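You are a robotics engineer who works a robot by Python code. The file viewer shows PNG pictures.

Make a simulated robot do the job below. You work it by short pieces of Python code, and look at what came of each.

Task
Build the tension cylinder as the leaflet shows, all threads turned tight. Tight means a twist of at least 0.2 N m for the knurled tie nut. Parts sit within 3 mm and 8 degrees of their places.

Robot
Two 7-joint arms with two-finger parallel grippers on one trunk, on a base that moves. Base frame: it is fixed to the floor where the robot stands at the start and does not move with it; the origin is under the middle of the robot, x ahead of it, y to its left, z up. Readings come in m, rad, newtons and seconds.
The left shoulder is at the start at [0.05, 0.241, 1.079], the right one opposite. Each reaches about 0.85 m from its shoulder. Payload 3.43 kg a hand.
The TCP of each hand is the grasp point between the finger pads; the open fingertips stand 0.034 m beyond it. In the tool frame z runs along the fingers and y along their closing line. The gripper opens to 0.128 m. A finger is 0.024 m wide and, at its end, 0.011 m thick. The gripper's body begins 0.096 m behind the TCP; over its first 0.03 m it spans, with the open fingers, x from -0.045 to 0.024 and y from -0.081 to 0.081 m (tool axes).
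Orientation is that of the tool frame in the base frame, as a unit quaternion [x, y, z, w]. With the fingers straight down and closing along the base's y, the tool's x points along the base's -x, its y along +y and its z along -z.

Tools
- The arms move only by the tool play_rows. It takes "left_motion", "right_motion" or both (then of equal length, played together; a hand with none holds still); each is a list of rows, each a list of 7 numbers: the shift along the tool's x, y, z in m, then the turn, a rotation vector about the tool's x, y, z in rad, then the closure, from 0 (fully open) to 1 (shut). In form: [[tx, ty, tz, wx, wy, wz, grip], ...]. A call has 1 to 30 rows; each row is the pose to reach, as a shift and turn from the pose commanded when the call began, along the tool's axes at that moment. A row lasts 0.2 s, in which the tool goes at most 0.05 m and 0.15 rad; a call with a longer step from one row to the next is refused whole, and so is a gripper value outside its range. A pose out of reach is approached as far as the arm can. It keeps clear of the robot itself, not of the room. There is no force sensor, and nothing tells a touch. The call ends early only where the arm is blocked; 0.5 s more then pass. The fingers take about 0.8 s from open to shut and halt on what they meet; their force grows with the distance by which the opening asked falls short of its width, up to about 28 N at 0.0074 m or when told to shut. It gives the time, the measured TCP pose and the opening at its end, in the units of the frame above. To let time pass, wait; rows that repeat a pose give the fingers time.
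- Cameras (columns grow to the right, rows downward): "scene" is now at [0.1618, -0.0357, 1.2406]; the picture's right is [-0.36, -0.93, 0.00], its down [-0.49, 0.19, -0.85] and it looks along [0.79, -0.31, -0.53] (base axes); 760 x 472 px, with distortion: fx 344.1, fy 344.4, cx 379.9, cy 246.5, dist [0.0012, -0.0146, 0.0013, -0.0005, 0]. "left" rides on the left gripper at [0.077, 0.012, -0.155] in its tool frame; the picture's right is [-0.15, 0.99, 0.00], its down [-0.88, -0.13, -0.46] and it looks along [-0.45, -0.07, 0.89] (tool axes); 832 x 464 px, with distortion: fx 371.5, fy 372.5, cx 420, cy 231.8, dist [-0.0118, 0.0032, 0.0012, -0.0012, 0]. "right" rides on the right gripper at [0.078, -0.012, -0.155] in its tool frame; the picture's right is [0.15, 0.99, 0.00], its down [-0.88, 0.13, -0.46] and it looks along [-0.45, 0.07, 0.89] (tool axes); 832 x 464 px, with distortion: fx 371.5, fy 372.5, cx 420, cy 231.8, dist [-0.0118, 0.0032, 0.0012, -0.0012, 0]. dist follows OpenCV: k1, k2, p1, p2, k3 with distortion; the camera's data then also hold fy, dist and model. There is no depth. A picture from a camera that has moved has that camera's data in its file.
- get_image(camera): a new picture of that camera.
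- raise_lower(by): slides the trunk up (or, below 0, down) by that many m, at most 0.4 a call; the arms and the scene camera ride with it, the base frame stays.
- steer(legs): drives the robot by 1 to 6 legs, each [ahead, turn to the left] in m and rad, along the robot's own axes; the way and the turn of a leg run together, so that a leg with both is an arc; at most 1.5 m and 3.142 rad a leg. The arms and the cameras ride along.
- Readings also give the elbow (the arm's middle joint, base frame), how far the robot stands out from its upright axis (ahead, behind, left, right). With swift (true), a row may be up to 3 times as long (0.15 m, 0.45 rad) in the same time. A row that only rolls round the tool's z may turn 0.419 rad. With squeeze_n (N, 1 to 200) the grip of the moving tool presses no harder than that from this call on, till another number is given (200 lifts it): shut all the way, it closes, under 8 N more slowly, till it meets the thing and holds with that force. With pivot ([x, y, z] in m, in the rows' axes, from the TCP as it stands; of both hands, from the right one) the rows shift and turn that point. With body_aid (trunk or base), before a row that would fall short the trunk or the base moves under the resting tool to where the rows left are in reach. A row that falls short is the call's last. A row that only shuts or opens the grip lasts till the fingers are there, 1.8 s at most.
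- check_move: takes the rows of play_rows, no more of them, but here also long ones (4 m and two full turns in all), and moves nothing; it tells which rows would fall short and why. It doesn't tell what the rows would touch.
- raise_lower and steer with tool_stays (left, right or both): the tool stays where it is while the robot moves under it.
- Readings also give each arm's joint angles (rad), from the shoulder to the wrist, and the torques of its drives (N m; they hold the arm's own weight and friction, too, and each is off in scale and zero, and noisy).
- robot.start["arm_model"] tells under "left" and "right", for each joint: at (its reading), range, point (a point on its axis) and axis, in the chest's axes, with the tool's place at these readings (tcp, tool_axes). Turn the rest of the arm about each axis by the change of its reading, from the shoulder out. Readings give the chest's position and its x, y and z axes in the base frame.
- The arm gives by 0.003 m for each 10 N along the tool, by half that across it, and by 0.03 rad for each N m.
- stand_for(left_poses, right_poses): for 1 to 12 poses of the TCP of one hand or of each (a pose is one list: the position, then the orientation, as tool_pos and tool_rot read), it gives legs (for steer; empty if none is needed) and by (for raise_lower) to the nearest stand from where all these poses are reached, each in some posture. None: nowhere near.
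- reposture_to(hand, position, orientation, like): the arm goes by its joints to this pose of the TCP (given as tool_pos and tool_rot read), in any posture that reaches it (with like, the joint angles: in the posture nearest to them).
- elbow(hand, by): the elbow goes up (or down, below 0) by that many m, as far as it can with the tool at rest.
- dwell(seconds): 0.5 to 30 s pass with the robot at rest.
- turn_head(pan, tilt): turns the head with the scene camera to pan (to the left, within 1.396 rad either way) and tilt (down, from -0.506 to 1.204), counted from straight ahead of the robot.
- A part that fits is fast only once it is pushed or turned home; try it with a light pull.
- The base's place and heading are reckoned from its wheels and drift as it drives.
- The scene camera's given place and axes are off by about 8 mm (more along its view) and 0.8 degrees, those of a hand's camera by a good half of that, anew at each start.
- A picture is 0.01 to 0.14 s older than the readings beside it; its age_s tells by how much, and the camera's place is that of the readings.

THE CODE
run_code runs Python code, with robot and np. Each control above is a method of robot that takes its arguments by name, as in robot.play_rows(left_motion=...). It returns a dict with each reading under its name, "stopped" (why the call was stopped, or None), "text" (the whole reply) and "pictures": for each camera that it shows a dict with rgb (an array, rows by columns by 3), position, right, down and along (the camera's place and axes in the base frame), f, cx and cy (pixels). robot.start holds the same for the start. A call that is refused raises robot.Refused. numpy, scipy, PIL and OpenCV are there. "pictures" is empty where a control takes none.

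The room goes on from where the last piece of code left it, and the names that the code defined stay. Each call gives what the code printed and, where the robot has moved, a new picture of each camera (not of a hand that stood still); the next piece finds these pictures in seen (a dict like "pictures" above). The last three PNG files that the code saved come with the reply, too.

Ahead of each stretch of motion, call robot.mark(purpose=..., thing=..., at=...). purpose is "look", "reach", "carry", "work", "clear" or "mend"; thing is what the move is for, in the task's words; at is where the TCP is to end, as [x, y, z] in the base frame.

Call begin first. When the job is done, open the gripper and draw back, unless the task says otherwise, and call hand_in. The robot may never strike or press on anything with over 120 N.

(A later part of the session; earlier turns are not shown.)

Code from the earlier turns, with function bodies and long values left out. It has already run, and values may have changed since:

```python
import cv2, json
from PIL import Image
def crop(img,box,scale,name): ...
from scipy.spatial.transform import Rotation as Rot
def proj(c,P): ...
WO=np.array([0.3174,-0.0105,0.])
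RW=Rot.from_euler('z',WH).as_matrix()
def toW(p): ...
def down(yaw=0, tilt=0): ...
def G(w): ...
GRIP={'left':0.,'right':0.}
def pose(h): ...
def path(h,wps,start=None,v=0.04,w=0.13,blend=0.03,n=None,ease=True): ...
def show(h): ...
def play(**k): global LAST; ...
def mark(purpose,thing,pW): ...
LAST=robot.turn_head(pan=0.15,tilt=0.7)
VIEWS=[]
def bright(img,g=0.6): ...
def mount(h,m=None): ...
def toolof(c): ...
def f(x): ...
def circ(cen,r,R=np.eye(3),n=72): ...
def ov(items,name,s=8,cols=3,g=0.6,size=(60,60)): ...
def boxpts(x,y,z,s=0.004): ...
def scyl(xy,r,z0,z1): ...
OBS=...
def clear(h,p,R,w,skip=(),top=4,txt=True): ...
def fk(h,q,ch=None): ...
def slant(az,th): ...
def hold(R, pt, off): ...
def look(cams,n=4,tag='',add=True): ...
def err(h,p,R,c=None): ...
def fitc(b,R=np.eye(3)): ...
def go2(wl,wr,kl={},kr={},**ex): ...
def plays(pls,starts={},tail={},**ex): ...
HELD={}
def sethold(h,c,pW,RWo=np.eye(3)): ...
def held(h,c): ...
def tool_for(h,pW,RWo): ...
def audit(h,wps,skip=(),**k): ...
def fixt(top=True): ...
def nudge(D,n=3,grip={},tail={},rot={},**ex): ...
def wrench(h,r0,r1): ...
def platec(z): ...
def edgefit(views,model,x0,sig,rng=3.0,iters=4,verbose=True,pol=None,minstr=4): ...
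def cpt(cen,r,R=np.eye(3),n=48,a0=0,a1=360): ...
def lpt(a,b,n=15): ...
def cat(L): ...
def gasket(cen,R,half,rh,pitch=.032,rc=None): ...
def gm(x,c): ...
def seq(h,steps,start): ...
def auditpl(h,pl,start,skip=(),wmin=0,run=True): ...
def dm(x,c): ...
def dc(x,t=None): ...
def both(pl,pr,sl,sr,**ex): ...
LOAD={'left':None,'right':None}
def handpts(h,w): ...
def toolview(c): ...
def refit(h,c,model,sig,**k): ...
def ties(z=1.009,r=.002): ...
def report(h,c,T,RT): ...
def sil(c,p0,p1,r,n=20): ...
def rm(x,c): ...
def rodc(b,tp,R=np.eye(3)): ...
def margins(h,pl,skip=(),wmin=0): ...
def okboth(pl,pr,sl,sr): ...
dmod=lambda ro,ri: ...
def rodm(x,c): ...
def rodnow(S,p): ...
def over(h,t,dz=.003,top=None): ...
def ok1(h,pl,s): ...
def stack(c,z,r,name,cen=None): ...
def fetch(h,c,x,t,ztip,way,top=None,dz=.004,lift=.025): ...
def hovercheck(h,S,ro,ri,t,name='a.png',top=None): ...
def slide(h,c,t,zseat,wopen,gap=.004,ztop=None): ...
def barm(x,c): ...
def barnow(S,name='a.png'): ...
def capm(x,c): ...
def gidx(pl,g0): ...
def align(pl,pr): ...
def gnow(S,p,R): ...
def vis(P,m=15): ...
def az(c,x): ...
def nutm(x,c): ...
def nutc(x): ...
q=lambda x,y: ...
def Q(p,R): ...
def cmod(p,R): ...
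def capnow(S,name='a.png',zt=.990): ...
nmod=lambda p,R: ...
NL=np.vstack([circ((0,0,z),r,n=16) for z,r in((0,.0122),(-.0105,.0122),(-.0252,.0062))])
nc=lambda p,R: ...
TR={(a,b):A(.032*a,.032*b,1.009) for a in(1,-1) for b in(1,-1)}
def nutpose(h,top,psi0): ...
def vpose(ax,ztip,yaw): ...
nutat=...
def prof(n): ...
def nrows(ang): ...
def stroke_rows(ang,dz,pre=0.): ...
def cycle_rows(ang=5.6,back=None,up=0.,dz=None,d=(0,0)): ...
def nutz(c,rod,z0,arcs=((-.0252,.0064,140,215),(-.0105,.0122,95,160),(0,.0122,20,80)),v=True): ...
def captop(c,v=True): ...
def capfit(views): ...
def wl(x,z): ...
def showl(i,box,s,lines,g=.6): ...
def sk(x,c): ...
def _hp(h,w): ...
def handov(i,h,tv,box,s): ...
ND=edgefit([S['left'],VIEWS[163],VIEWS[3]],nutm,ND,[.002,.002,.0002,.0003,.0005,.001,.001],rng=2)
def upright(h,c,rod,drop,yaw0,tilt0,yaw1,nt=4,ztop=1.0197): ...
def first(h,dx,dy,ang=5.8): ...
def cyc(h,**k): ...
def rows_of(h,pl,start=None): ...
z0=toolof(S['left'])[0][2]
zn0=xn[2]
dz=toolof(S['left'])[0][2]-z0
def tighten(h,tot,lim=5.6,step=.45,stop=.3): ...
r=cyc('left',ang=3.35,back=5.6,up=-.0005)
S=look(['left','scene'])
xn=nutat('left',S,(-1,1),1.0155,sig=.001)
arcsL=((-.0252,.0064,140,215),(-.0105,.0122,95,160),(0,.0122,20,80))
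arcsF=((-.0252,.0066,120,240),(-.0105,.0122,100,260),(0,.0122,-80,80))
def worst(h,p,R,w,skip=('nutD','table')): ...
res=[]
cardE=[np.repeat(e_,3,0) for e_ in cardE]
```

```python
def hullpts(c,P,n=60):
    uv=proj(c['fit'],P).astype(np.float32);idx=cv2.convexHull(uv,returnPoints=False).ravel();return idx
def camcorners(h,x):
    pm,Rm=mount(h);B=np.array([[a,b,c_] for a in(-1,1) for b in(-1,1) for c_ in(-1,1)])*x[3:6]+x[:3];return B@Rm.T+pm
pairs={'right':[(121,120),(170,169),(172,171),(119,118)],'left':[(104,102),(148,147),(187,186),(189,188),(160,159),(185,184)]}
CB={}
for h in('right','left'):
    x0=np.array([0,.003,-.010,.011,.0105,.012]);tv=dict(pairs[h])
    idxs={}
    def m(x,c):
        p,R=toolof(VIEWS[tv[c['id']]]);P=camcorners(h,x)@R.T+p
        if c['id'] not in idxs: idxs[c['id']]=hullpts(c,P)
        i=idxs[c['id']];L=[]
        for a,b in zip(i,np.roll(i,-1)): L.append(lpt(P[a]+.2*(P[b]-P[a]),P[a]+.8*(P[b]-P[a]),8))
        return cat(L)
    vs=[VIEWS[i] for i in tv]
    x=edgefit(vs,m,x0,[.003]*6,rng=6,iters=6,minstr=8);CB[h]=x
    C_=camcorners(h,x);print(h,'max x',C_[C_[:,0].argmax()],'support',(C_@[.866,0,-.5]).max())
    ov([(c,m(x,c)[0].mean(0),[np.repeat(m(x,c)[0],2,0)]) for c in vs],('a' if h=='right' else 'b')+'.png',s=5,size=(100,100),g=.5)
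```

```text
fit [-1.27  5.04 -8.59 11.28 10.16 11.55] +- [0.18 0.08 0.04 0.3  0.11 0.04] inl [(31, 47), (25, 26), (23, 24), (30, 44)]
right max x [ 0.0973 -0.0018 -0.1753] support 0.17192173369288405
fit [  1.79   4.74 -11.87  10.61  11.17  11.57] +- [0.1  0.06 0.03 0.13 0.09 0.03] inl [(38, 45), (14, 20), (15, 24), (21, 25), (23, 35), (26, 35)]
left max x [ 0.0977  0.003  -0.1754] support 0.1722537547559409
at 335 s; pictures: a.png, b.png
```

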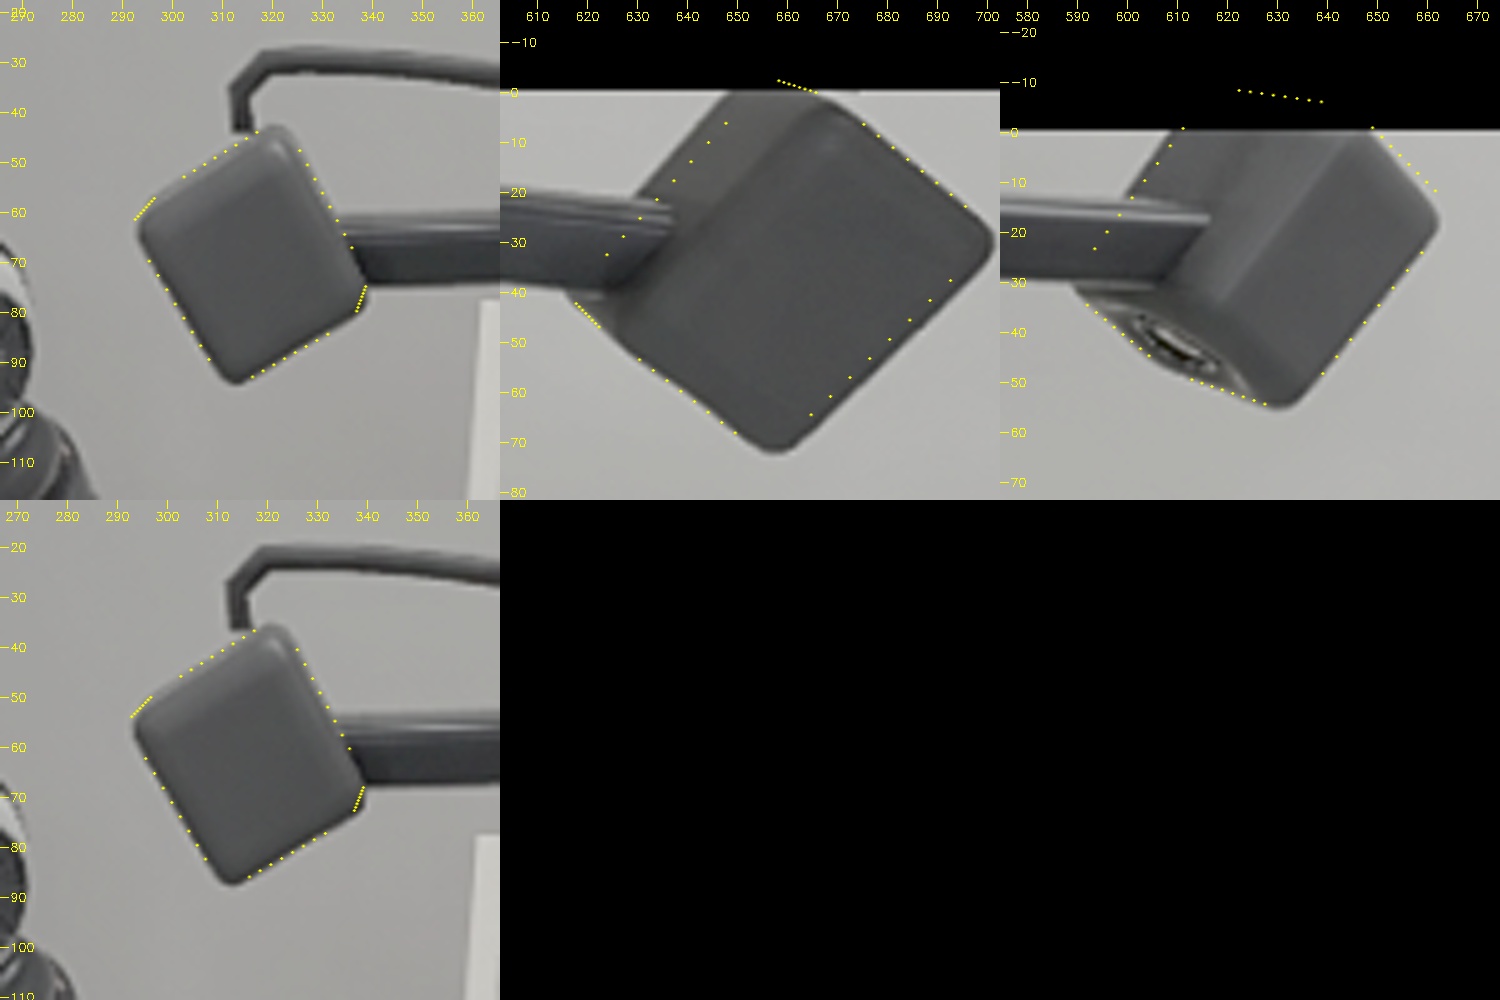

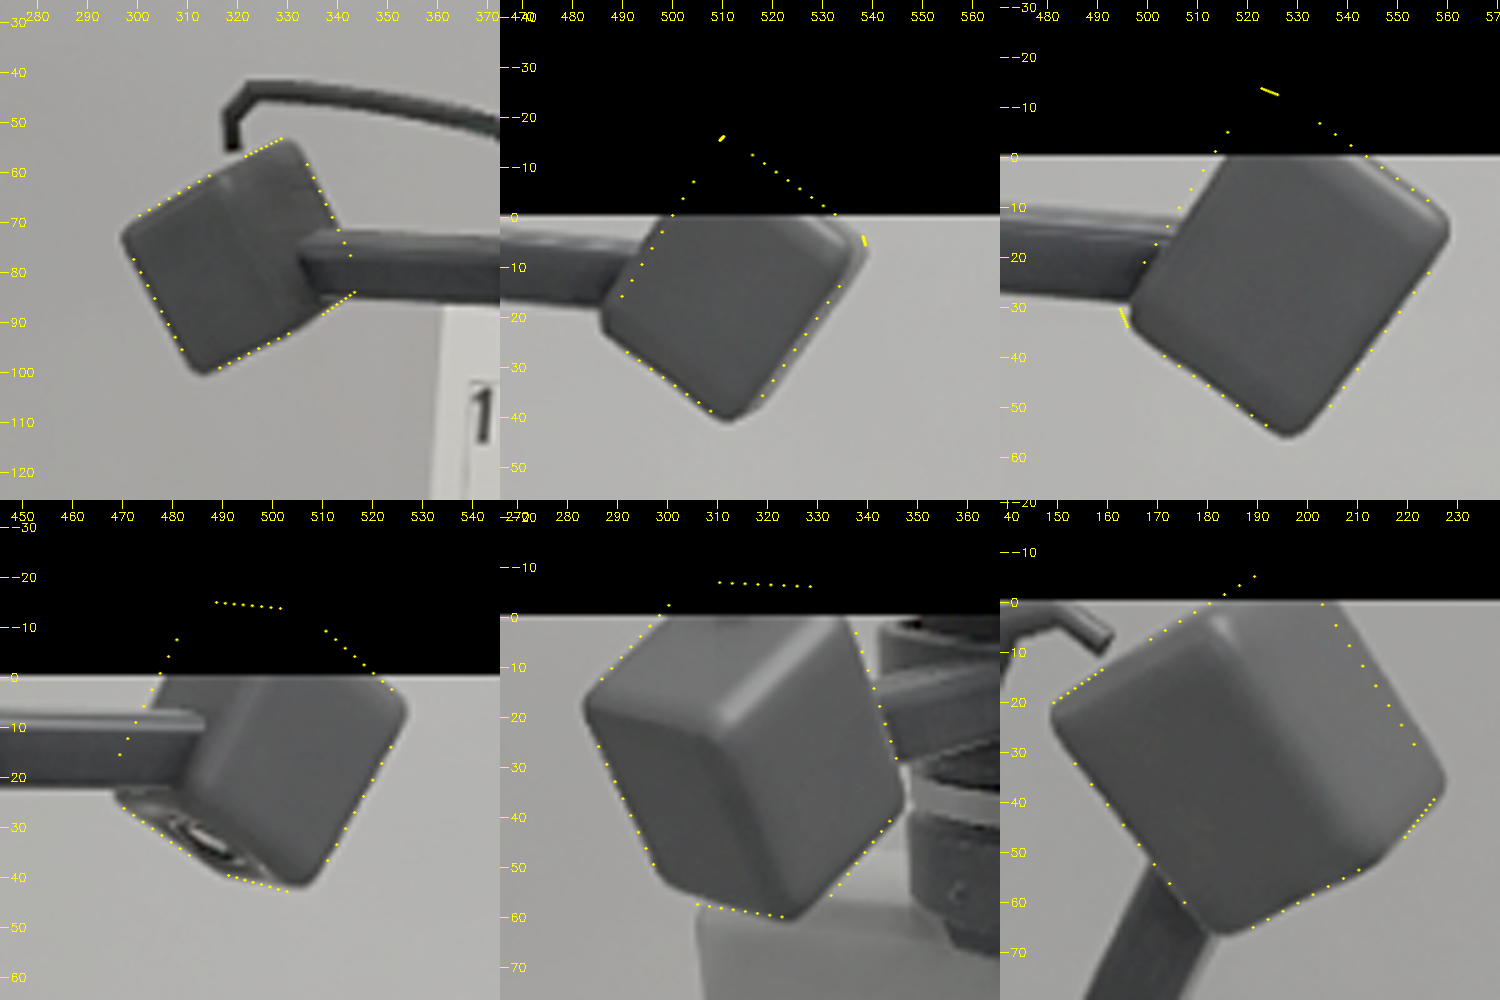

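```python
OBS['wall']=lambda P:0.799-P[:,0]
_hp1=_hp
def _hp(h,w):
    d=_hp1(h,w);pm,Rm=mount(h);x=CB[h]
    d['cam']=np.vstack([boxpts(*[(x[i]-x[3+i]-.0005,x[i]+x[3+i]+.0005) for i in range(3)],.003)@Rm.T+pm,boxpts((.034,.07),(-.006,.006),(-.172,-.16),.004)])
    d['wrist']=d['wrist'][:1]*0+[0,0,-.236]
    d['neck']=np.vstack([circ((0,0,z),.031,n=36) for z in np.arange(-.225,-.2,.005)])
    return d
def arm_margin(wr,el,obs=('card','wall')):
    u=(el-wr)/np.linalg.norm(el-wr);s=np.arange(0,.26,.005);P=wr+s[:,None]*u;rad=np.interp(s,[0,.1,.2,.26],[.029,.032,.042,.048])
    ax=np.cross(u,[0,0,1]);ax/=np.linalg.norm(ax);Wp=wr+np.linspace(-.014,.014,5)[:,None]*ax
    return min(min((OBS[o](P)-rad).min(),(OBS[o](Wp)-.032).min()) for o in obs)
def elb(wr,al,az_): al,az_=np.radians([al,az_]);return wr+.3*np.array([-np.cos(al)*np.cos(az_),-np.cos(al)*np.sin(az_),np.sin(al)])
res=[]
for yaw in(-150,-142,-135,-128,-120,0,10,20,30,40):
    for th in((4,6,8,10,12) if yaw<-90 else (-4,-2,0,2)):
        for ox in(-.003,0,.003):
            R=down(yaw,th);p=hold(R,np.r_[ND[:2],.8753],(ox,0,.0255));wr=p-.236*R[:,2];am=arm_margin(wr,elb(wr,22,22))
            res.append((min(am,worst('right',p,R,.038),worst('right',p+[0,0,.014],R,.038)),yaw,th,ox,'arm %.0f'%(am*1e3),clear('right',p,R,.038,skip=('nutD','table'),top=3),clear('right',p+[0,0,.014],R,.038,skip=('nutD','table'),top=2)))
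res.sort(reverse=True)
for r_ in res[:12]+[r_ for r_ in res if r_[1]>-90][:4]: print(np.round(r_[0]*1e3,1),r_[1:])
for h in('left','right'):
    q_=LAST[h+'_joint angles'];P_=fk(h,q_)[2];print(h,np.round(P_,3),toW(LAST[h+'_elbow']))
```

```text
9.0 (-135, 8, 0.003, 'arm 9', 'body/wall 11 cam/wall 15 body/prop 19', 'body/wall 11 cam/wall 15')
8.8 (-135, 8, 0, 'arm 10', 'body/wall 9 cam/wall 12 body/prop 21', 'body/wall 9 cam/wall 12')
8.4 (40, -4, -0.003, 'arm 15', 'body/wall 8 cam/card 16 bump/wall 21', 'body/wall 8 cam/card 9')
7.9 (-135, 6, 0.003, 'arm 13', 'body/wall 8 cam/wall 9 body/prop 22', 'body/wall 8 cam/wall 9')
7.9 (-142, 8, 0.003, 'arm 8', 'cam/wall 9 body/wall 17 neck/card 20', 'cam/wall 9 body/wall 17')
7.8 (-135, 10, -0.003, 'arm 8', 'body/wall 10 cam/wall 16 body/prop 20', 'body/wall 10 cam/wall 16')
6.9 (-128, 10, 0.003, 'arm 7', 'body/wall 9 body/prop 15 neck/card 21', 'body/wall 9 body/prop 19')
6.8 (-128, 10, 0, 'arm 8', 'body/wall 7 body/prop 17 neck/card 23', 'body/wall 7 body/prop 21')
6.7 (-142, 8, 0, 'arm 9', 'cam/wall 7 body/wall 14 neck/card 22', 'cam/wall 7 body/wall 14')
6.7 (-135, 8, -0.003, 'arm 11', 'body/wall 7 cam/wall 10 body/prop 23', 'body/wall 7 cam/wall 10')
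6.7 (30, -2, 0.003, 'arm 20', 'body/wall 8 bump/wall 12 cam/card 14', 'cam/card 7 body/wall 8')
6.5 (30, 0, 0, 'arm 22', 'body/wall 7 bump/wall 11 cam/card 15', 'body/wall 7 cam/card 8')
8.4 (40, -4, -0.003, 'arm 15', 'body/wall 8 cam/card 16 bump/wall 21', 'body/wall 8 cam/card 9')
6.7 (30, -2, 0.003, 'arm 20', 'body/wall 8 bump/wall 12 cam/card 14', 'cam/card 7 body/wall 8')
6.5 (30, 0, 0, 'arm 22', 'body/wall 7 bump/wall 11 cam/card 15', 'body/wall 7 cam/card 8')
6.1 (40, -4, 0, 'arm 16', 'body/wall 6 cam/card 18 bump/wall 19', 'body/wall 6 cam/card 11')
left [[0.047 0.176 1.086]
 [0.047 0.24  1.086]
 [0.129 0.272 1.118]
 [0.325 0.327 1.196]
 [0.356 0.239 1.226]
 [0.385 0.043 1.275]
 [0.385 0.044 1.22 ]] [0.3255 0.3257 1.1969]
right [[ 0.048 -0.178  1.086]
 [ 0.048 -0.242  1.086]
 [ 0.113 -0.301  1.116]
 [ 0.279 -0.424  1.183]
 [ 0.375 -0.431  1.204]
 [ 0.575 -0.404  1.235]
 [ 0.575 -0.403  1.18 ]] [ 0.2815 -0.423   1.1824]
at 335 s; pictures: none, as the robot has not moved
```

```python
S=look(['left','right']);sl=toolof(S['left']);sr=toolof(S['right'])
OBS['nC']=scyl(TR[-1,1][:2],.0122,.9905,1.0155)
RD_=down(-135,9);gD=hold(RD_,np.r_[ND[:2],.8753],(.002,0,.0255))
pl=seq('left',[('g',G(.034)),('m',[(sl[0]+[0,0,.022],None,None,.015),(np.array([.37,.13,1.10]),down(140),G(.05),.035),(np.array([.34,.28,1.11]),down(165),G(.06),.035)],dict(blend=.025))],sl)
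pr=[(sr[0],sr[1],GRIP['right'])]+path('right',[(np.array([.61,-.41,.945]),RD_,G(.038),.015)],start=sr,w=.1)
margins('left',pl);margins('right',pr);print(len(pl),len(pr))
if okboth(pl,pr,sl,sr):
    mark('clear','knurled tie nut',pl[-1][0]);both(pl,pr,sl,sr)
    S=look(['left','right','scene']);print(LAST['text'])
    for rod in((1,1),(-1,1),(-1,-1)): nutz(S['scene'],rod,1.0155,arcs=((-.0252,.0066,140,220),(-.0105,.0122,100,260),(0,.0122,-80,80)))
    crop(bright(S['scene']['rgb'],.6),(330,200,490,400),6,'a.png')
```

```text
{'left': 194, 'right': 195}
view 194 left n 204 / 206 rms px 0.14 dpos mm [0.4 1.2 0.6] drot mrad [ 1.7 -0.8  1.6]
  tool by camera [0.3861 0.0437 1.0398] minus reading [ 0.7 -1.8  0.3] [-0.2 -1.9 -1.2]
view 195 right n 245 / 250 rms px 0.21 dpos mm [-0.2 -1.5  0.3] drot mrad [-0.5 -1.4 -1.8]
  tool by camera [ 0.5756 -0.4031  1.0012] minus reading [1.1 0.1 0.5] [-0.  -1.8 -1.9]
left 12 rows: tip/nC 5@0 tip/tie1 14@0 tip/cap 16@0 tip/yellow 18@0 tip/capboss 19@0 tip/bush 19@1
right 12 rows: cam/card 38@11 body/card 55@11 tip/table 59@11 finger/card 65@8 tip/card 68@7 flange/card 85@5
12 12
every row is in reach
left W [0.3412 0.2803 1.1081] ypr [164.74   0.04   0.11] w 0.0592 q [2.342, 1.026, -1.637, 1.883, 2.169, -1.993, -2.433] tau [7.79, -3.59, 5.01, -2.83, -0.17, 0.06, 0.01] stopped None chest 1.0866
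right W [ 0.609  -0.4083  0.9414] ypr [-135.05    9.01    0.1 ] w 0.038 q [1.88, 0.731, -1.918, 0.829, -1.208, 1.504, -0.721] tau [14.5, -1.67, 6.17, -0.39, -0.02, -0.14, -0.04] stopped None chest 1.0866
{'left': 196, 'right': 197, 'scene': 198}
view 196 left n 195 / 204 rms px 0.14 dpos mm [-0.1 -0.8  0.9] drot mrad [-0.2 -4.4  1.7]
  tool by camera [0.3412 0.2803 1.1083] minus reading [0.  0.  0.2] [ 0.6 -1.  -1.1]
view 197 right n 173 / 198 rms px 0.23 dpos mm [-0.2 -0.9 -0.5] drot mrad [-0.6 -1.6 -1. ]
  tool by camera [ 0.6086 -0.409   0.9438] minus reading [-0.4 -0.7  2.4] [ 1.2 -1.9 -0.5]
view 198 scene n 415 / 417 rms px 0.15 dpos mm [ 0.2 -0.1  0. ] drot mrad [-0.2 -0.2  0.3]
t: 338.9
left_tool_pos: [0.7537, 0.0575, 1.1081]
left_tool_rot: [0.921, -0.389, 0.0, 0.001]
left_gripper_width: 0.0592
left_joint angles: [2.342, 1.026, -1.637, 1.883, 2.169, -1.993, -2.433]
left_joint torques: [7.79, -3.59, 5.01, -2.83, -0.17, 0.06, 0.01]
left_elbow: [0.7228, 0.3255, 1.2106]
right_tool_pos: [0.6345, -0.6716, 0.9414]
right_tool_rot: [0.989, 0.125, 0.078, -0.009]
right_gripper_width: 0.038
right_joint angles: [1.88, 0.731, -1.918, 0.829, -1.208, 1.504, -0.721]
right_joint torques: [14.5, -1.67, 6.17, -0.39, -0.02, -0.14, -0.04]
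right_elbow: [0.3411, -0.526, 1.1539]
left joints allow a turn about the tool's z of: [0.524, -5.585]
right joints allow a turn about the tool's z of: [3.84, -2.269]
trunk travel left (down, up): [-0.258, 0.143]
robot x, y, heading: [0.3173, -0.0105, -0.533]
stands out: [0.662, 0.28, 0.56, 0.501]
chest position: [0.3149, -0.0101, 1.0866]
chest axes: [[0.8615, -0.5077, 0.0], [0.5077, 0.8615, 0.0], [0.0, 0.0, 1.0]]
head pan, tilt: [0.15, 0.7]
fit [1016.14   -0.06] +- [0.15 0.14] inl [(43, 47)]
fit [1015.56   -0.09] +- [0.14 0.12] inl [(43, 46)]
fit [1015.48    0.04] +- [0.14 0.12] inl [(44, 47)]
at 339 s; pictures: scene, right, left, a.png
```

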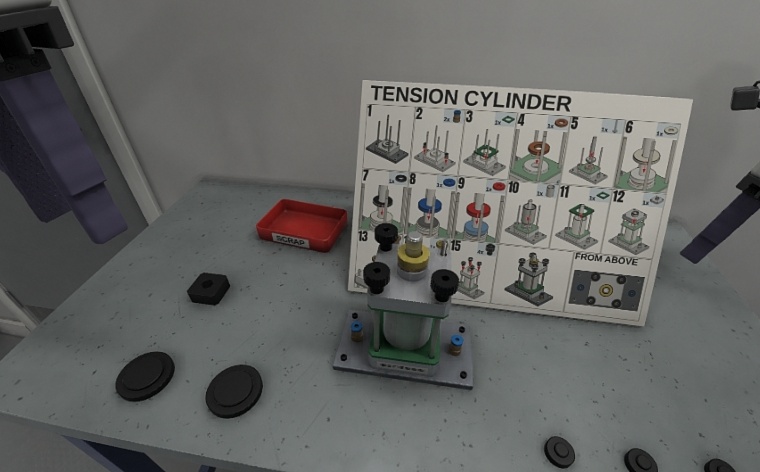

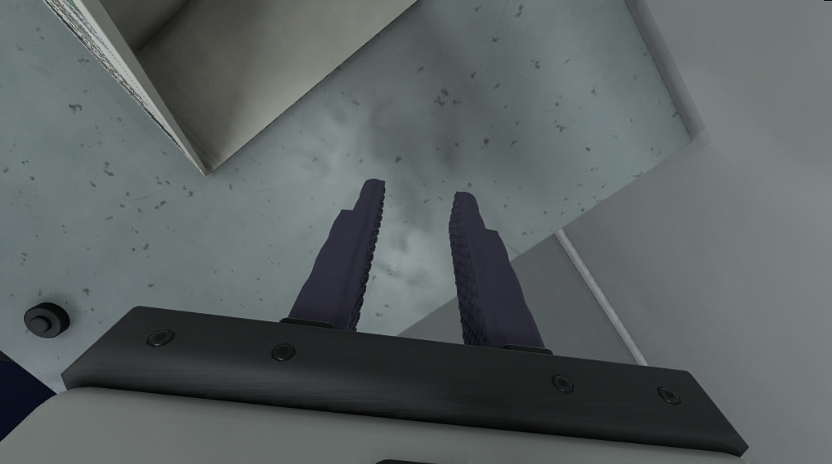

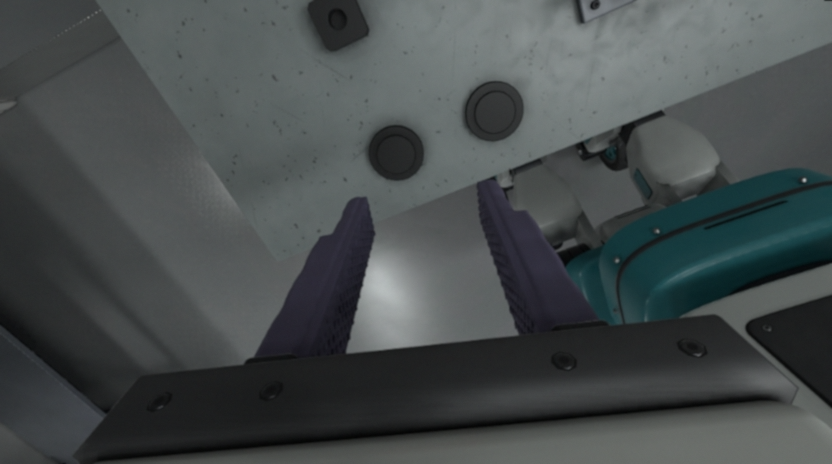

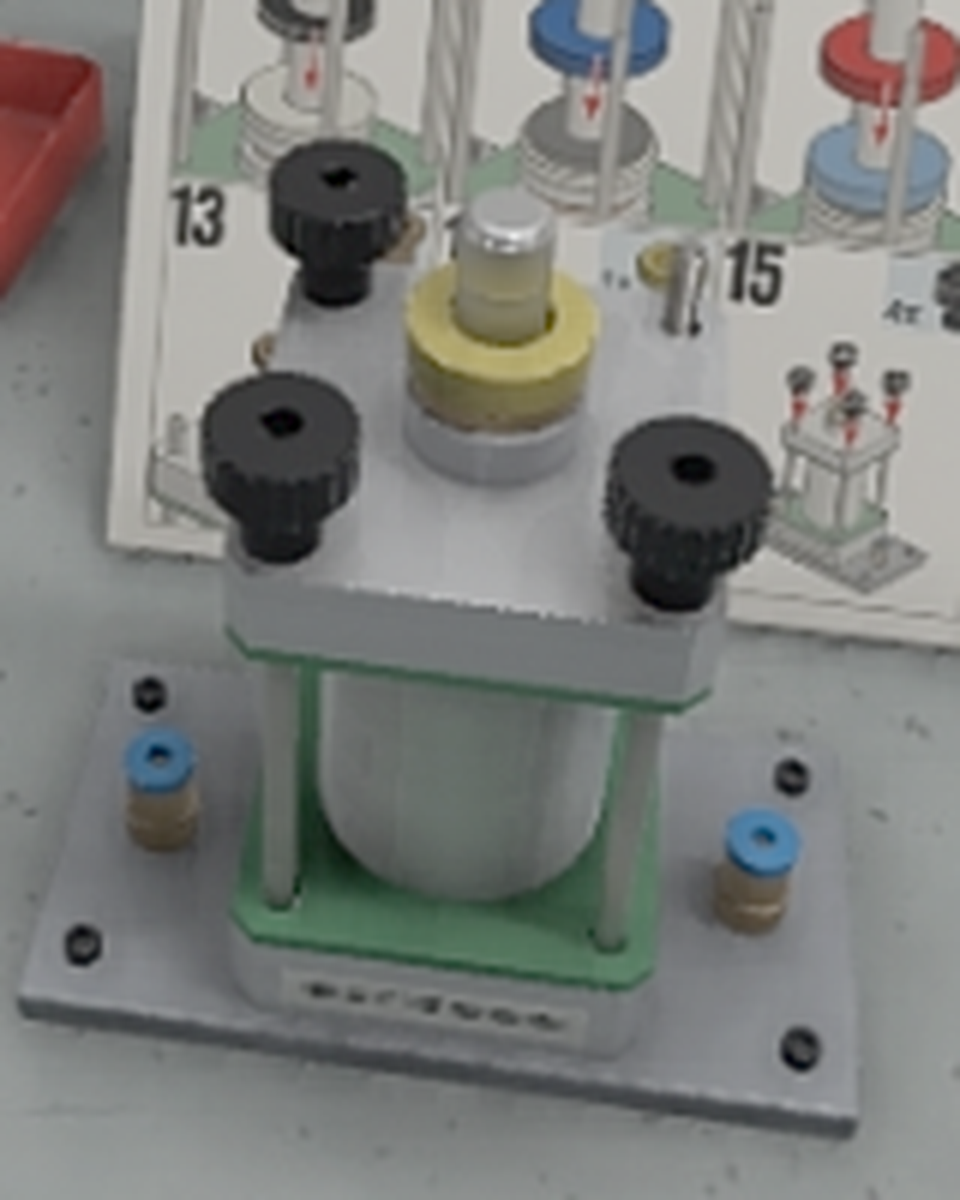

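```python
mark('reach','knurled tie nut',pose('right')[0])
LAST=robot.raise_lower(by=0.135,tool_stays='right');print(LAST['stopped']);show('right');show('left')
if not LAST['stopped']:
    LAST=robot.steer(legs=[[0.0,0.55]],tool_stays='right');print(LAST['text']);show('right');show('left')
    LAST=robot.turn_head(pan=-0.6,tilt=0.85)
    S=look(['right','scene'],add=False)
    print(toW(LAST['right_elbow']),fk('right',LAST['right_joint angles'])[2])
```

```text
None
right W [ 0.6088 -0.4079  0.9412] ypr [-135.05    8.78    0.07] w 0.038 q [1.662, 0.749, -1.977, 0.876, -1.189, 1.234, -0.731] tau [15.08, -0.69, 5.91, -0.71, -0.03, -0.07, 0.07] stopped None chest 1.2212
left W [0.3409 0.2823 1.2429] ypr [164.64  -0.11   0.04] w 0.0592 q [2.36, 1.025, -1.655, 1.881, 2.175, -1.99, -2.44] tau [8.35, -3.18, 5.05, -3.35, -0.05, 0.0, -0.03] stopped None chest 1.2212
t: 346.8
left_tool_pos: [0.6466, 0.2862, 1.2429]
left_tool_rot: [0.994, -0.112, 0.0, 0.003]
left_gripper_width: 0.0592
left_joint angles: [2.358, 1.026, -1.653, 1.878, 2.175, -1.99, -2.442]
left_joint torques: [8.44, -3.03, 4.9, -3.24, -0.08, 0.05, -0.06]
left_elbow: [0.4732, 0.4954, 1.3455]
right_tool_pos: [0.6506, -0.6633, 0.9434]
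right_tool_rot: [0.988, 0.137, 0.077, -0.008]
right_gripper_width: 0.038
right_joint angles: [1.894, 1.81, -1.937, 1.422, -1.553, 1.379, -0.614]
right_joint torques: [1.95, -4.82, 7.78, 1.57, -0.11, -0.21, 0.03]
right_elbow: [0.3368, -0.5571, 1.1973]
trunk travel left (down, up): [-0.392, 0.009]
robot x, y, heading: [0.3194, -0.0082, 0.046]
stands out: [0.439, 0.28, 0.56, 0.74]
chest position: [0.3157, -0.0112, 1.2208]
chest axes: [[0.9991, 0.0423, 0.0], [-0.0423, 0.9991, 0.0001], [0.0, -0.0001, 1.0]]
head pan, tilt: [0.15, 0.7]
right W [ 0.6187 -0.3929  0.9434] ypr [-133.65    8.87    0.31] w 0.038 q [1.894, 1.81, -1.937, 1.422, -1.553, 1.379, -0.614] tau [1.95, -4.82, 7.78, 1.57, -0.11, -0.21, 0.03] stopped None chest 1.2208
left W [0.1328 0.4228 1.2429] ypr [-162.32    0.04    0.34] w 0.0592 q [2.358, 1.026, -1.653, 1.878, 2.175, -1.99, -2.442] tau [8.44, -3.03, 4.9, -3.24, -0.08, 0.05, -0.06] stopped None chest 1.2208
{'right': 199, 'scene': 200}
view 199 right n 171 / 195 rms px 0.21 dpos mm [ -5.  -11.3   0.5] drot mrad [  0.1  -0.6 -15. ]
  tool by camera [ 0.6126 -0.4026  0.9443] minus reading [ -6.2 -10.    0.8] [ -0.5   0.7 -17.3]
view 200 scene n 121 / 123 rms px 0.14 dpos mm [ 1.4 -2.4  0.1] drot mrad [  0.1   0.6 -15. ]
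[ 0.2944 -0.4609  1.1973] [[ 0.1369 -0.1226  1.2209]
 [ 0.172  -0.1766  1.2209]
 [ 0.2037 -0.2637  1.214 ]
 [ 0.2968 -0.46    1.1968]
 [ 0.3945 -0.4601  1.1895]
 [ 0.5938 -0.4185  1.1769]
 [ 0.6    -0.4126  1.1226]]
at 348 s; pictures: scene, right, left
```

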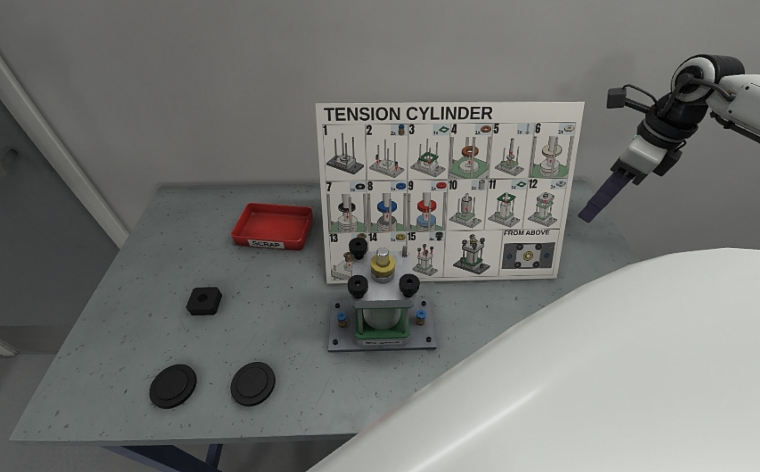

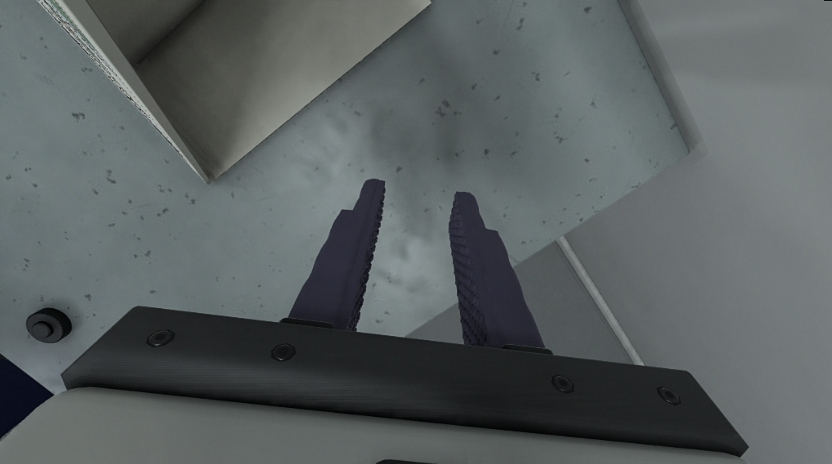

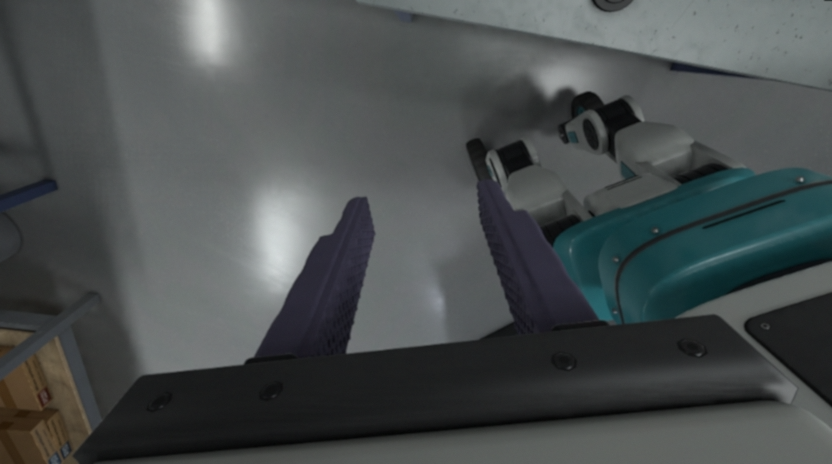

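```python
Rz_=Rot.from_rotvec([0,0,-.0152]).as_matrix();RW=RW@Rz_.T;WO=WO-RW@np.array([.0009,-.0006,0])
mark('reach','knurled tie nut',[.73,-.355,.93])
LAST=robot.elbow(hand='right',by=0.15);print(LAST['stopped'],toW(LAST['right_elbow']));show('right')
S=look(['right','scene'])
def armnow(h='right'):
    P_=fk(h,LAST[h+'_joint angles'])[2];wr=P_[5];el=P_[3];u=el-wr
    print('wrist',wr,'elbow',el,'slope deg %.1f az %.1f'%(np.degrees(np.arcsin(u[2]/np.linalg.norm(u))),np.degrees(np.arctan2(-u[1],-u[0]))),'arm margin %.0f'%(arm_margin(wr,el)*1e3))
armnow()
sr=toolof(S['right'])
hD=gD+[0,0,.027];print(gD)
pE=np.array([hD[0]-.002,-.335,hD[2]])
pr=path('right',[(np.array([.68,-.40,.935]),RD_,None,.025),(np.array([.722,-.37,hD[2]]),RD_,None,.02),(pE,RD_,None,.015)],start=sr,blend=.02)
margins('right',pr);ok1('right',pr+[(hD,RD_,GRIP['right']),(gD,RD_,GRIP['right'])],sr)
```

```text
None [ 0.3369 -0.4095  1.3459]
right W [ 0.6137 -0.4026  0.9436] ypr [-134.52    8.87    0.31] w 0.038 q [-0.051, 2.026, -0.775, 1.422, -0.703, 0.833, -0.897] tau [4.39, 14.8, 5.13, -2.75, -0.12, 0.0, -0.02] stopped None chest 1.2207
{'right': 201, 'scene': 202}
view 201 right n 178 / 193 rms px 0.25 dpos mm [-0.7 -0.8  0.4] drot mrad [ 0.2 -0.7  0.2]
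  tool by camera [ 0.6127 -0.4027  0.9444] minus reading [-1.  -0.1  0.8] [-0.3  0.5 -2.2]
view 202 scene n 130 / 133 rms px 0.15 dpos mm [-0.1  0.3 -0.2] drot mrad [0.1 0.  0.1]
wrist [ 0.5882 -0.4283  1.1767] elbow [ 0.3388 -0.41    1.3435] slope deg 33.7 az -4.2 arm margin 101
[ 0.7345 -0.0965  0.9002]
right 10 rows: body/wall 14@9 cam/wall 18@9 body/card 21@9 cam/card 27@0 flange/card 32@9 tip/wall 33@9
every row is in reach
at 352 s; pictures: scene
```

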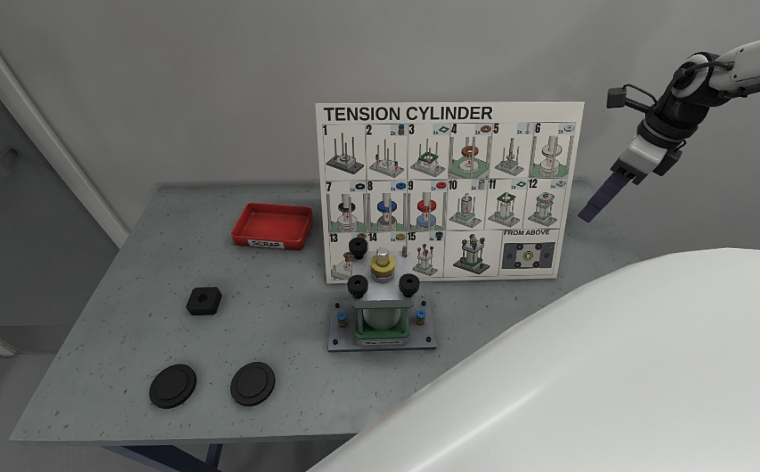

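```python
mark('reach','knurled tie nut',pE);plays({'right':pr},{'right':sr})
S=look(['right','scene']);err('right',pE,RD_,S['right']);armnow()
tp,tR=toolof(S['right']);print(clear('right',tp,tR,.038))
```

```text
right W [ 0.7329 -0.3338  0.9247] ypr [-135.02    8.95   -0.3 ] w 0.038 q [-1.072, 2.049, 0.215, 0.855, -0.597, 1.021, -0.888] tau [9.31, 6.69, 4.01, -2.86, -0.05, -0.08, -0.08] stopped None chest 1.2238
{'right': 203, 'scene': 204}
view 203 right n 68 / 81 rms px 0.32 dpos mm [-1.4 -0.2 -0.4] drot mrad [-1.9 -2.1  0.5]
  tool by camera [ 0.7317 -0.3351  0.9266] minus reading [-1.2 -1.3  1.9] [-4.7 -1.8 -0.8]
view 204 scene n 117 / 120 rms px 0.13 dpos mm [-0.5  0.5 -0.1] drot mrad [-0.4 -0.5 -0. ]
right err mm [-0.8 -0.1 -0.5] mrad [-1.6  2.4 -0.4]
wrist [ 0.7074 -0.3616  1.1598] elbow [ 0.4315 -0.3372  1.2767] slope deg 22.9 az -5.1 arm margin 44
body/wall 14 cam/wall 19 body/card 21 flange/card 32
at 354 s; pictures: scene, right
```

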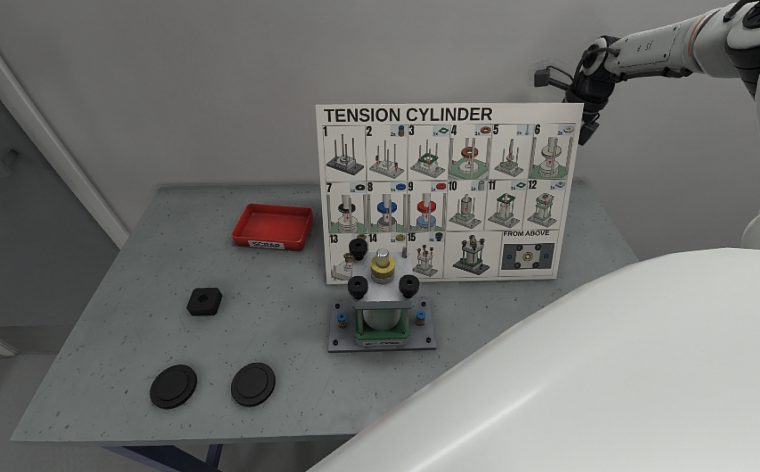

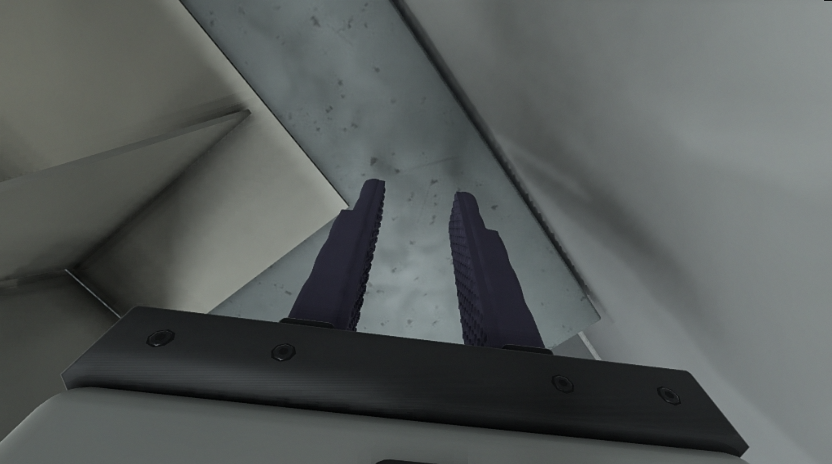

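```python
sr=toolof(S['right'])
pr=path('right',[(np.array([.7315,-.14,hD[2]]),RD_,None,.022),(hD+[-.001,0,0],RD_,None,.014)],start=sr,blend=.02)
margins('right',pr)
if ok1('right',pr,sr):
    mark('reach','knurled tie nut',hD);plays({'right':pr},{'right':sr})
    S=look(['right','scene']);err('right',hD,RD_,S['right']);armnow()
    tp,tR=toolof(S['right']);print(clear('right',tp,tR,.038))
    xd=edgefit([S['right']],nutm,np.r_[ND[:2],.8753,.0123,.0032,.011,.0068],[.002,.002,.0001,.0003,.0005,.001,.001],rng=3)
    ov([(S['right'],xd[:3]-[0,0,.008],nutc(xd))],'a.png',s=8,size=(90,90),g=.35)
    crop(bright(S['scene']['rgb'],.6),(420,0,760,160),4,'b.png')
```

```text
right 14 rows: body/wall 13@13 flange/card 17@8 cam/wall 17@13 tip/nutD 19@11 body/card 19@8 body/prop 23@8
every row is in reach
right W [ 0.7354 -0.0968  0.9272] ypr [-135.02    8.95   -0.3 ] w 0.038 q [-1.134, 2.466, 0.267, 1.063, -0.55, 0.855, -0.421] tau [13.59, 3.28, 3.9, -3.22, -0.14, -0.18, -0.04] stopped None chest 1.2238
{'right': 205, 'scene': 206}
view 205 right n 48 / 71 rms px 0.30 dpos mm [-0.3 -1.9  1.5] drot mrad [ 1.2  2.  -1.7]
  tool by camera [ 0.7339 -0.0985  0.9279] minus reading [-1.5 -1.8  0.7] [ 0.1  0.2 -2.5]
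view 206 scene n 118 / 124 rms px 0.13 dpos mm [-0.5  0.4 -0.2] drot mrad [-0.1 -0.6  0.1]
right err mm [-0.6 -2.   0.8] mrad [ 3.2  4.5 -2. ]
wrist [ 0.7091 -0.1238  1.161 ] elbow [ 0.4654 -0.2174  1.31  ] slope deg 29.7 az 21.0 arm margin 34
body/wall 12 cam/wall 16 tip/nutD 20 flange/card 20
fit [738.51 -92.21 875.3   12.53   3.8   11.04   8.18] +- [0.07 0.07 0.1  0.06 0.09 0.8  0.2 ] inl [(67, 81)]
at 358 s; pictures: scene, right, a.png, b.png
```

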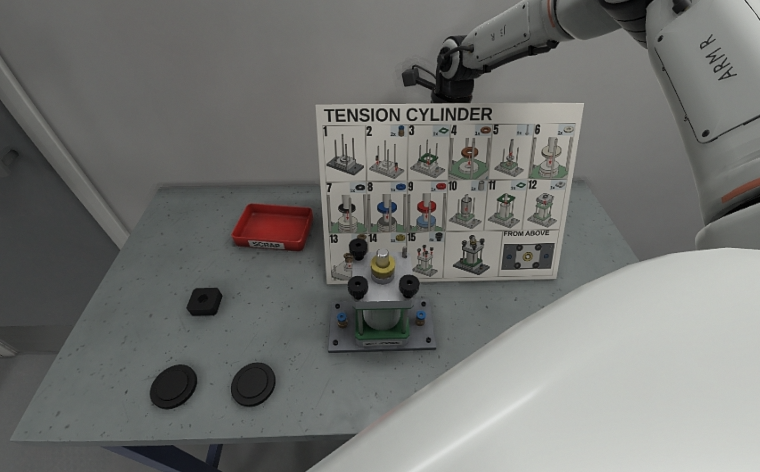

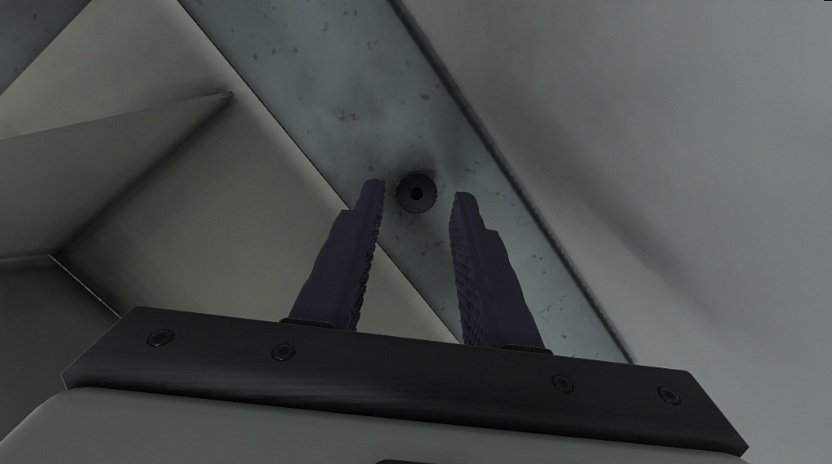

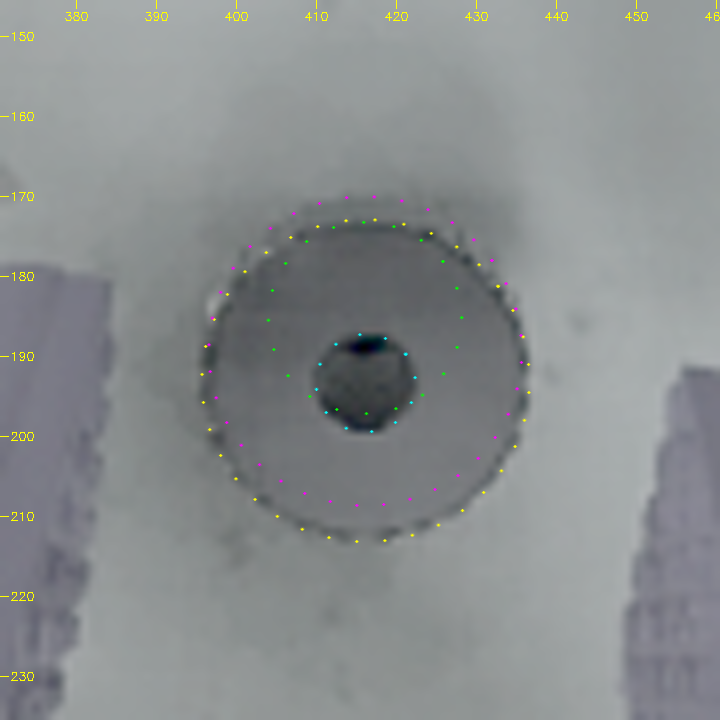

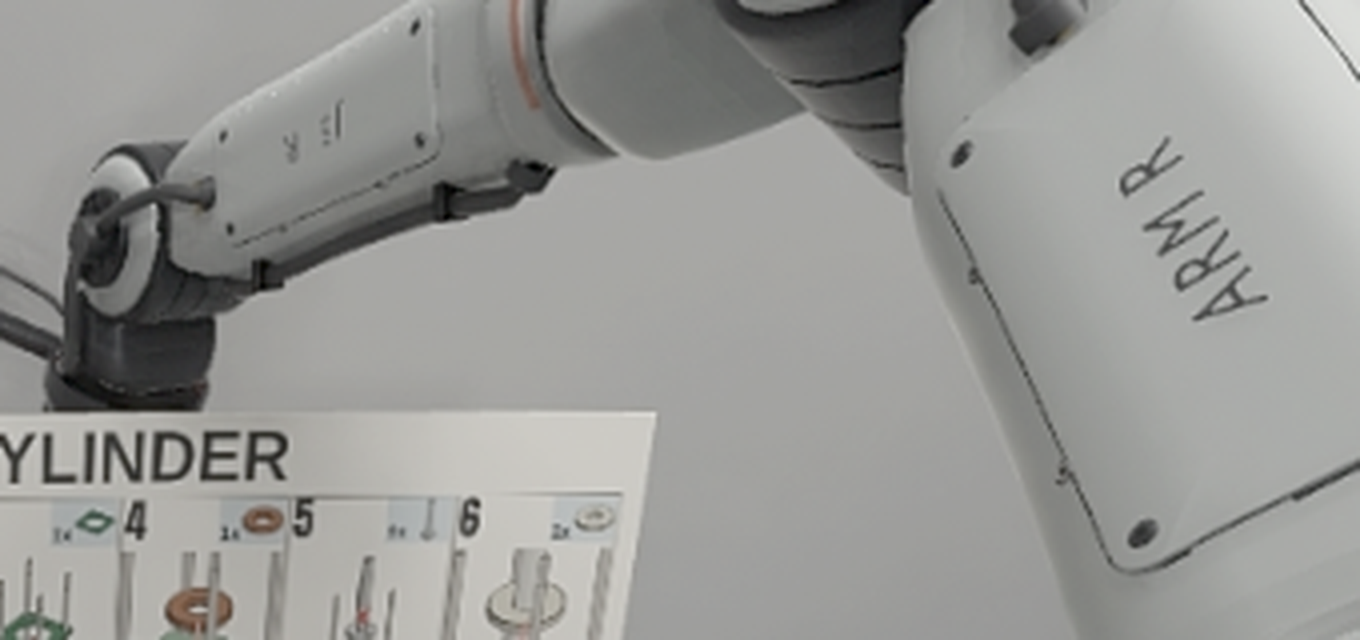

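```python
sr=toolof(S['right']);gD=hold(RD_,np.r_[xd[:2],.8753],(.002,0,.0262))
pr=seq('right',[('m',[(gD+[0,0,.016],RD_,None,.006),(gD,RD_,None,.006)],dict(blend=.004)),('g',1.)],sr)
margins('right',pr[:-1])
if ok1('right',pr,sr):
    mark('reach','knurled tie nut',gD);plays({'right':pr},{'right':sr})
    S=look(['right','scene']);err('right',gD,RD_,S['right']);armnow()
    sethold('right',S['right'],np.r_[xd[:2],.8753]);LOAD['right']=NL;OBS.pop('nutD',None)
    hp,hR=refit('right',S['right'],lambda p,R:cat([cpt(p,.0124,R),cpt(p,.0036,R,16)]),[.001,.001,.0003,.003,.003,.0001],rng=3);HELD['right']=(hp,hR)
    pn,Rn=held('right',S['right']);ov([(S['right'],pn,nc(pn,Rn))],'a.png',s=8,size=(90,90),g=.35)
    crop(bright(S['scene']['rgb'],.6),(380,0,620,160),5,'b.png')
```

```text
right 7 rows: tip/nutD 6@6 body/wall 12@0 tip/table 15@6 cam/wall 16@0 body/prop 18@6 flange/card 19@2
right hand would fall short: row 6, 7 (row 6: joint 1, 2 at its end (1 is at the shoulder); short by 0.004 m and 0.0 rad; another posture of the arm reaches the last pose; with body_aid the robot looks for a place from which the rows are in reach)
at 358 s; pictures: scene
```

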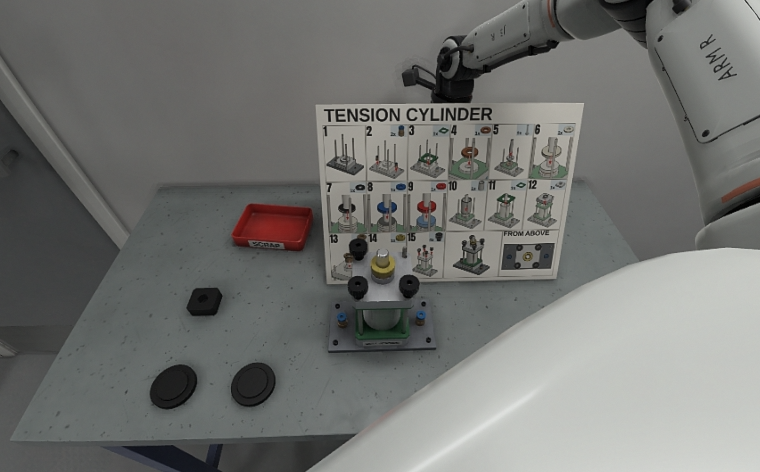

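```python
mark('reach','knurled tie nut',gD)
LAST=robot.raise_lower(by=-0.015);show('right')
S=look(['right']);sr=toolof(S['right']);err('right',gD,RD_,S['right']);armnow()
pr=seq('right',[('m',[(gD+[0,0,.009],RD_,None,.003),(gD,RD_,None,.005)],dict(blend=.003)),('g',1.)],sr)
margins('right',pr[:-1])
if ok1('right',pr,sr):
    plays({'right':pr},{'right':sr})
    S=look(['right','scene']);err('right',gD,RD_,S['right']);armnow()
    sethold('right',S['right'],np.r_[xd[:2],.8753]);LOAD['right']=NL;OBS.pop('nutD',None)
    hp,hR=refit('right',S['right'],lambda p,R:cat([cpt(p,.0124,R),cpt(p,.0036,R,16)]),[.001,.001,.0003,.003,.003,.0001],rng=3);HELD['right']=(hp,hR)
    pn,Rn=held('right',S['right']);ov([(S['right'],pn,nc(pn,Rn))],'a.png',s=8,size=(90,90),g=.35)
    crop(bright(S['scene']['rgb'],.6),(380,0,620,160),5,'b.png')
```

```text
right W [ 0.7355 -0.098   0.9115] ypr [-135.02    8.95   -0.3 ] w 0.038 q [-1.136, 2.466, 0.272, 1.056, -0.552, 0.86, -0.421] tau [12.85, 4.38, 3.77, -3.51, -0.09, -0.22, -0.01] stopped None chest 1.2071
{'right': 207}
view 207 right n 60 / 67 rms px 0.35 dpos mm [ 0.4 -2.1  0.5] drot mrad [ 0.6  3.6 -0.3]
  tool by camera [ 0.7346 -0.0987  0.913 ] minus reading [-0.8 -0.7  1.5] [ 0.6  2.4 -2.2]
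right err mm [ 0.4 -2.2 12.1] mrad [ 3.7  6.7 -1.8]
wrist [ 0.7099 -0.1232  1.1456] elbow [ 0.4652 -0.2169  1.2929] slope deg 29.4 az 21.0 arm margin 25
right 5 rows: tip/nutD 6@4 body/wall 11@0 tip/table 15@4 cam/wall 15@0 body/prop 18@4 flange/card 21@1
every row is in reach
right W [ 0.7348 -0.0945  0.8987] ypr [-134.99    9.13    0.07] w 0.0223 q [-1.162, 2.47, 0.274, 1.063, -0.553, 0.822, -0.415] tau [13.71, 3.57, 3.58, -3.1, -0.07, -0.13, -0.04] stopped None chest 1.2071
{'right': 208, 'scene': 209}
view 208 right n 60 / 66 rms px 0.36 dpos mm [ 0.6 -1.6 -0.6] drot mrad [ 0.8  4.9 -1.1]
  tool by camera [ 0.7339 -0.0962  0.8999] minus reading [-0.9 -1.8  1.2] [ 2.1  3.2 -1.4]
view 209 scene n 148 / 156 rms px 0.14 dpos mm [-0.4  0.5 -0.1] drot mrad [-0.2 -0.5 -0.2]
right err mm [-0.3  0.3 -1. ] mrad [ 2.8  0.7 -1.4]
wrist [ 0.7071 -0.1209  1.132 ] elbow [ 0.4673 -0.2144  1.2872] slope deg 31.1 az 21.3 arm margin 13
right in hand [ 2.1529  0.4806 25.2464]
fit [-0.12  0.34  0.03 -0.19  0.13  0.  ] +- [0.09 0.11 0.29 2.99 2.99 0.1 ] inl [(30, 56)]
at 361 s; pictures: scene, right, left, a.png, b.png
```

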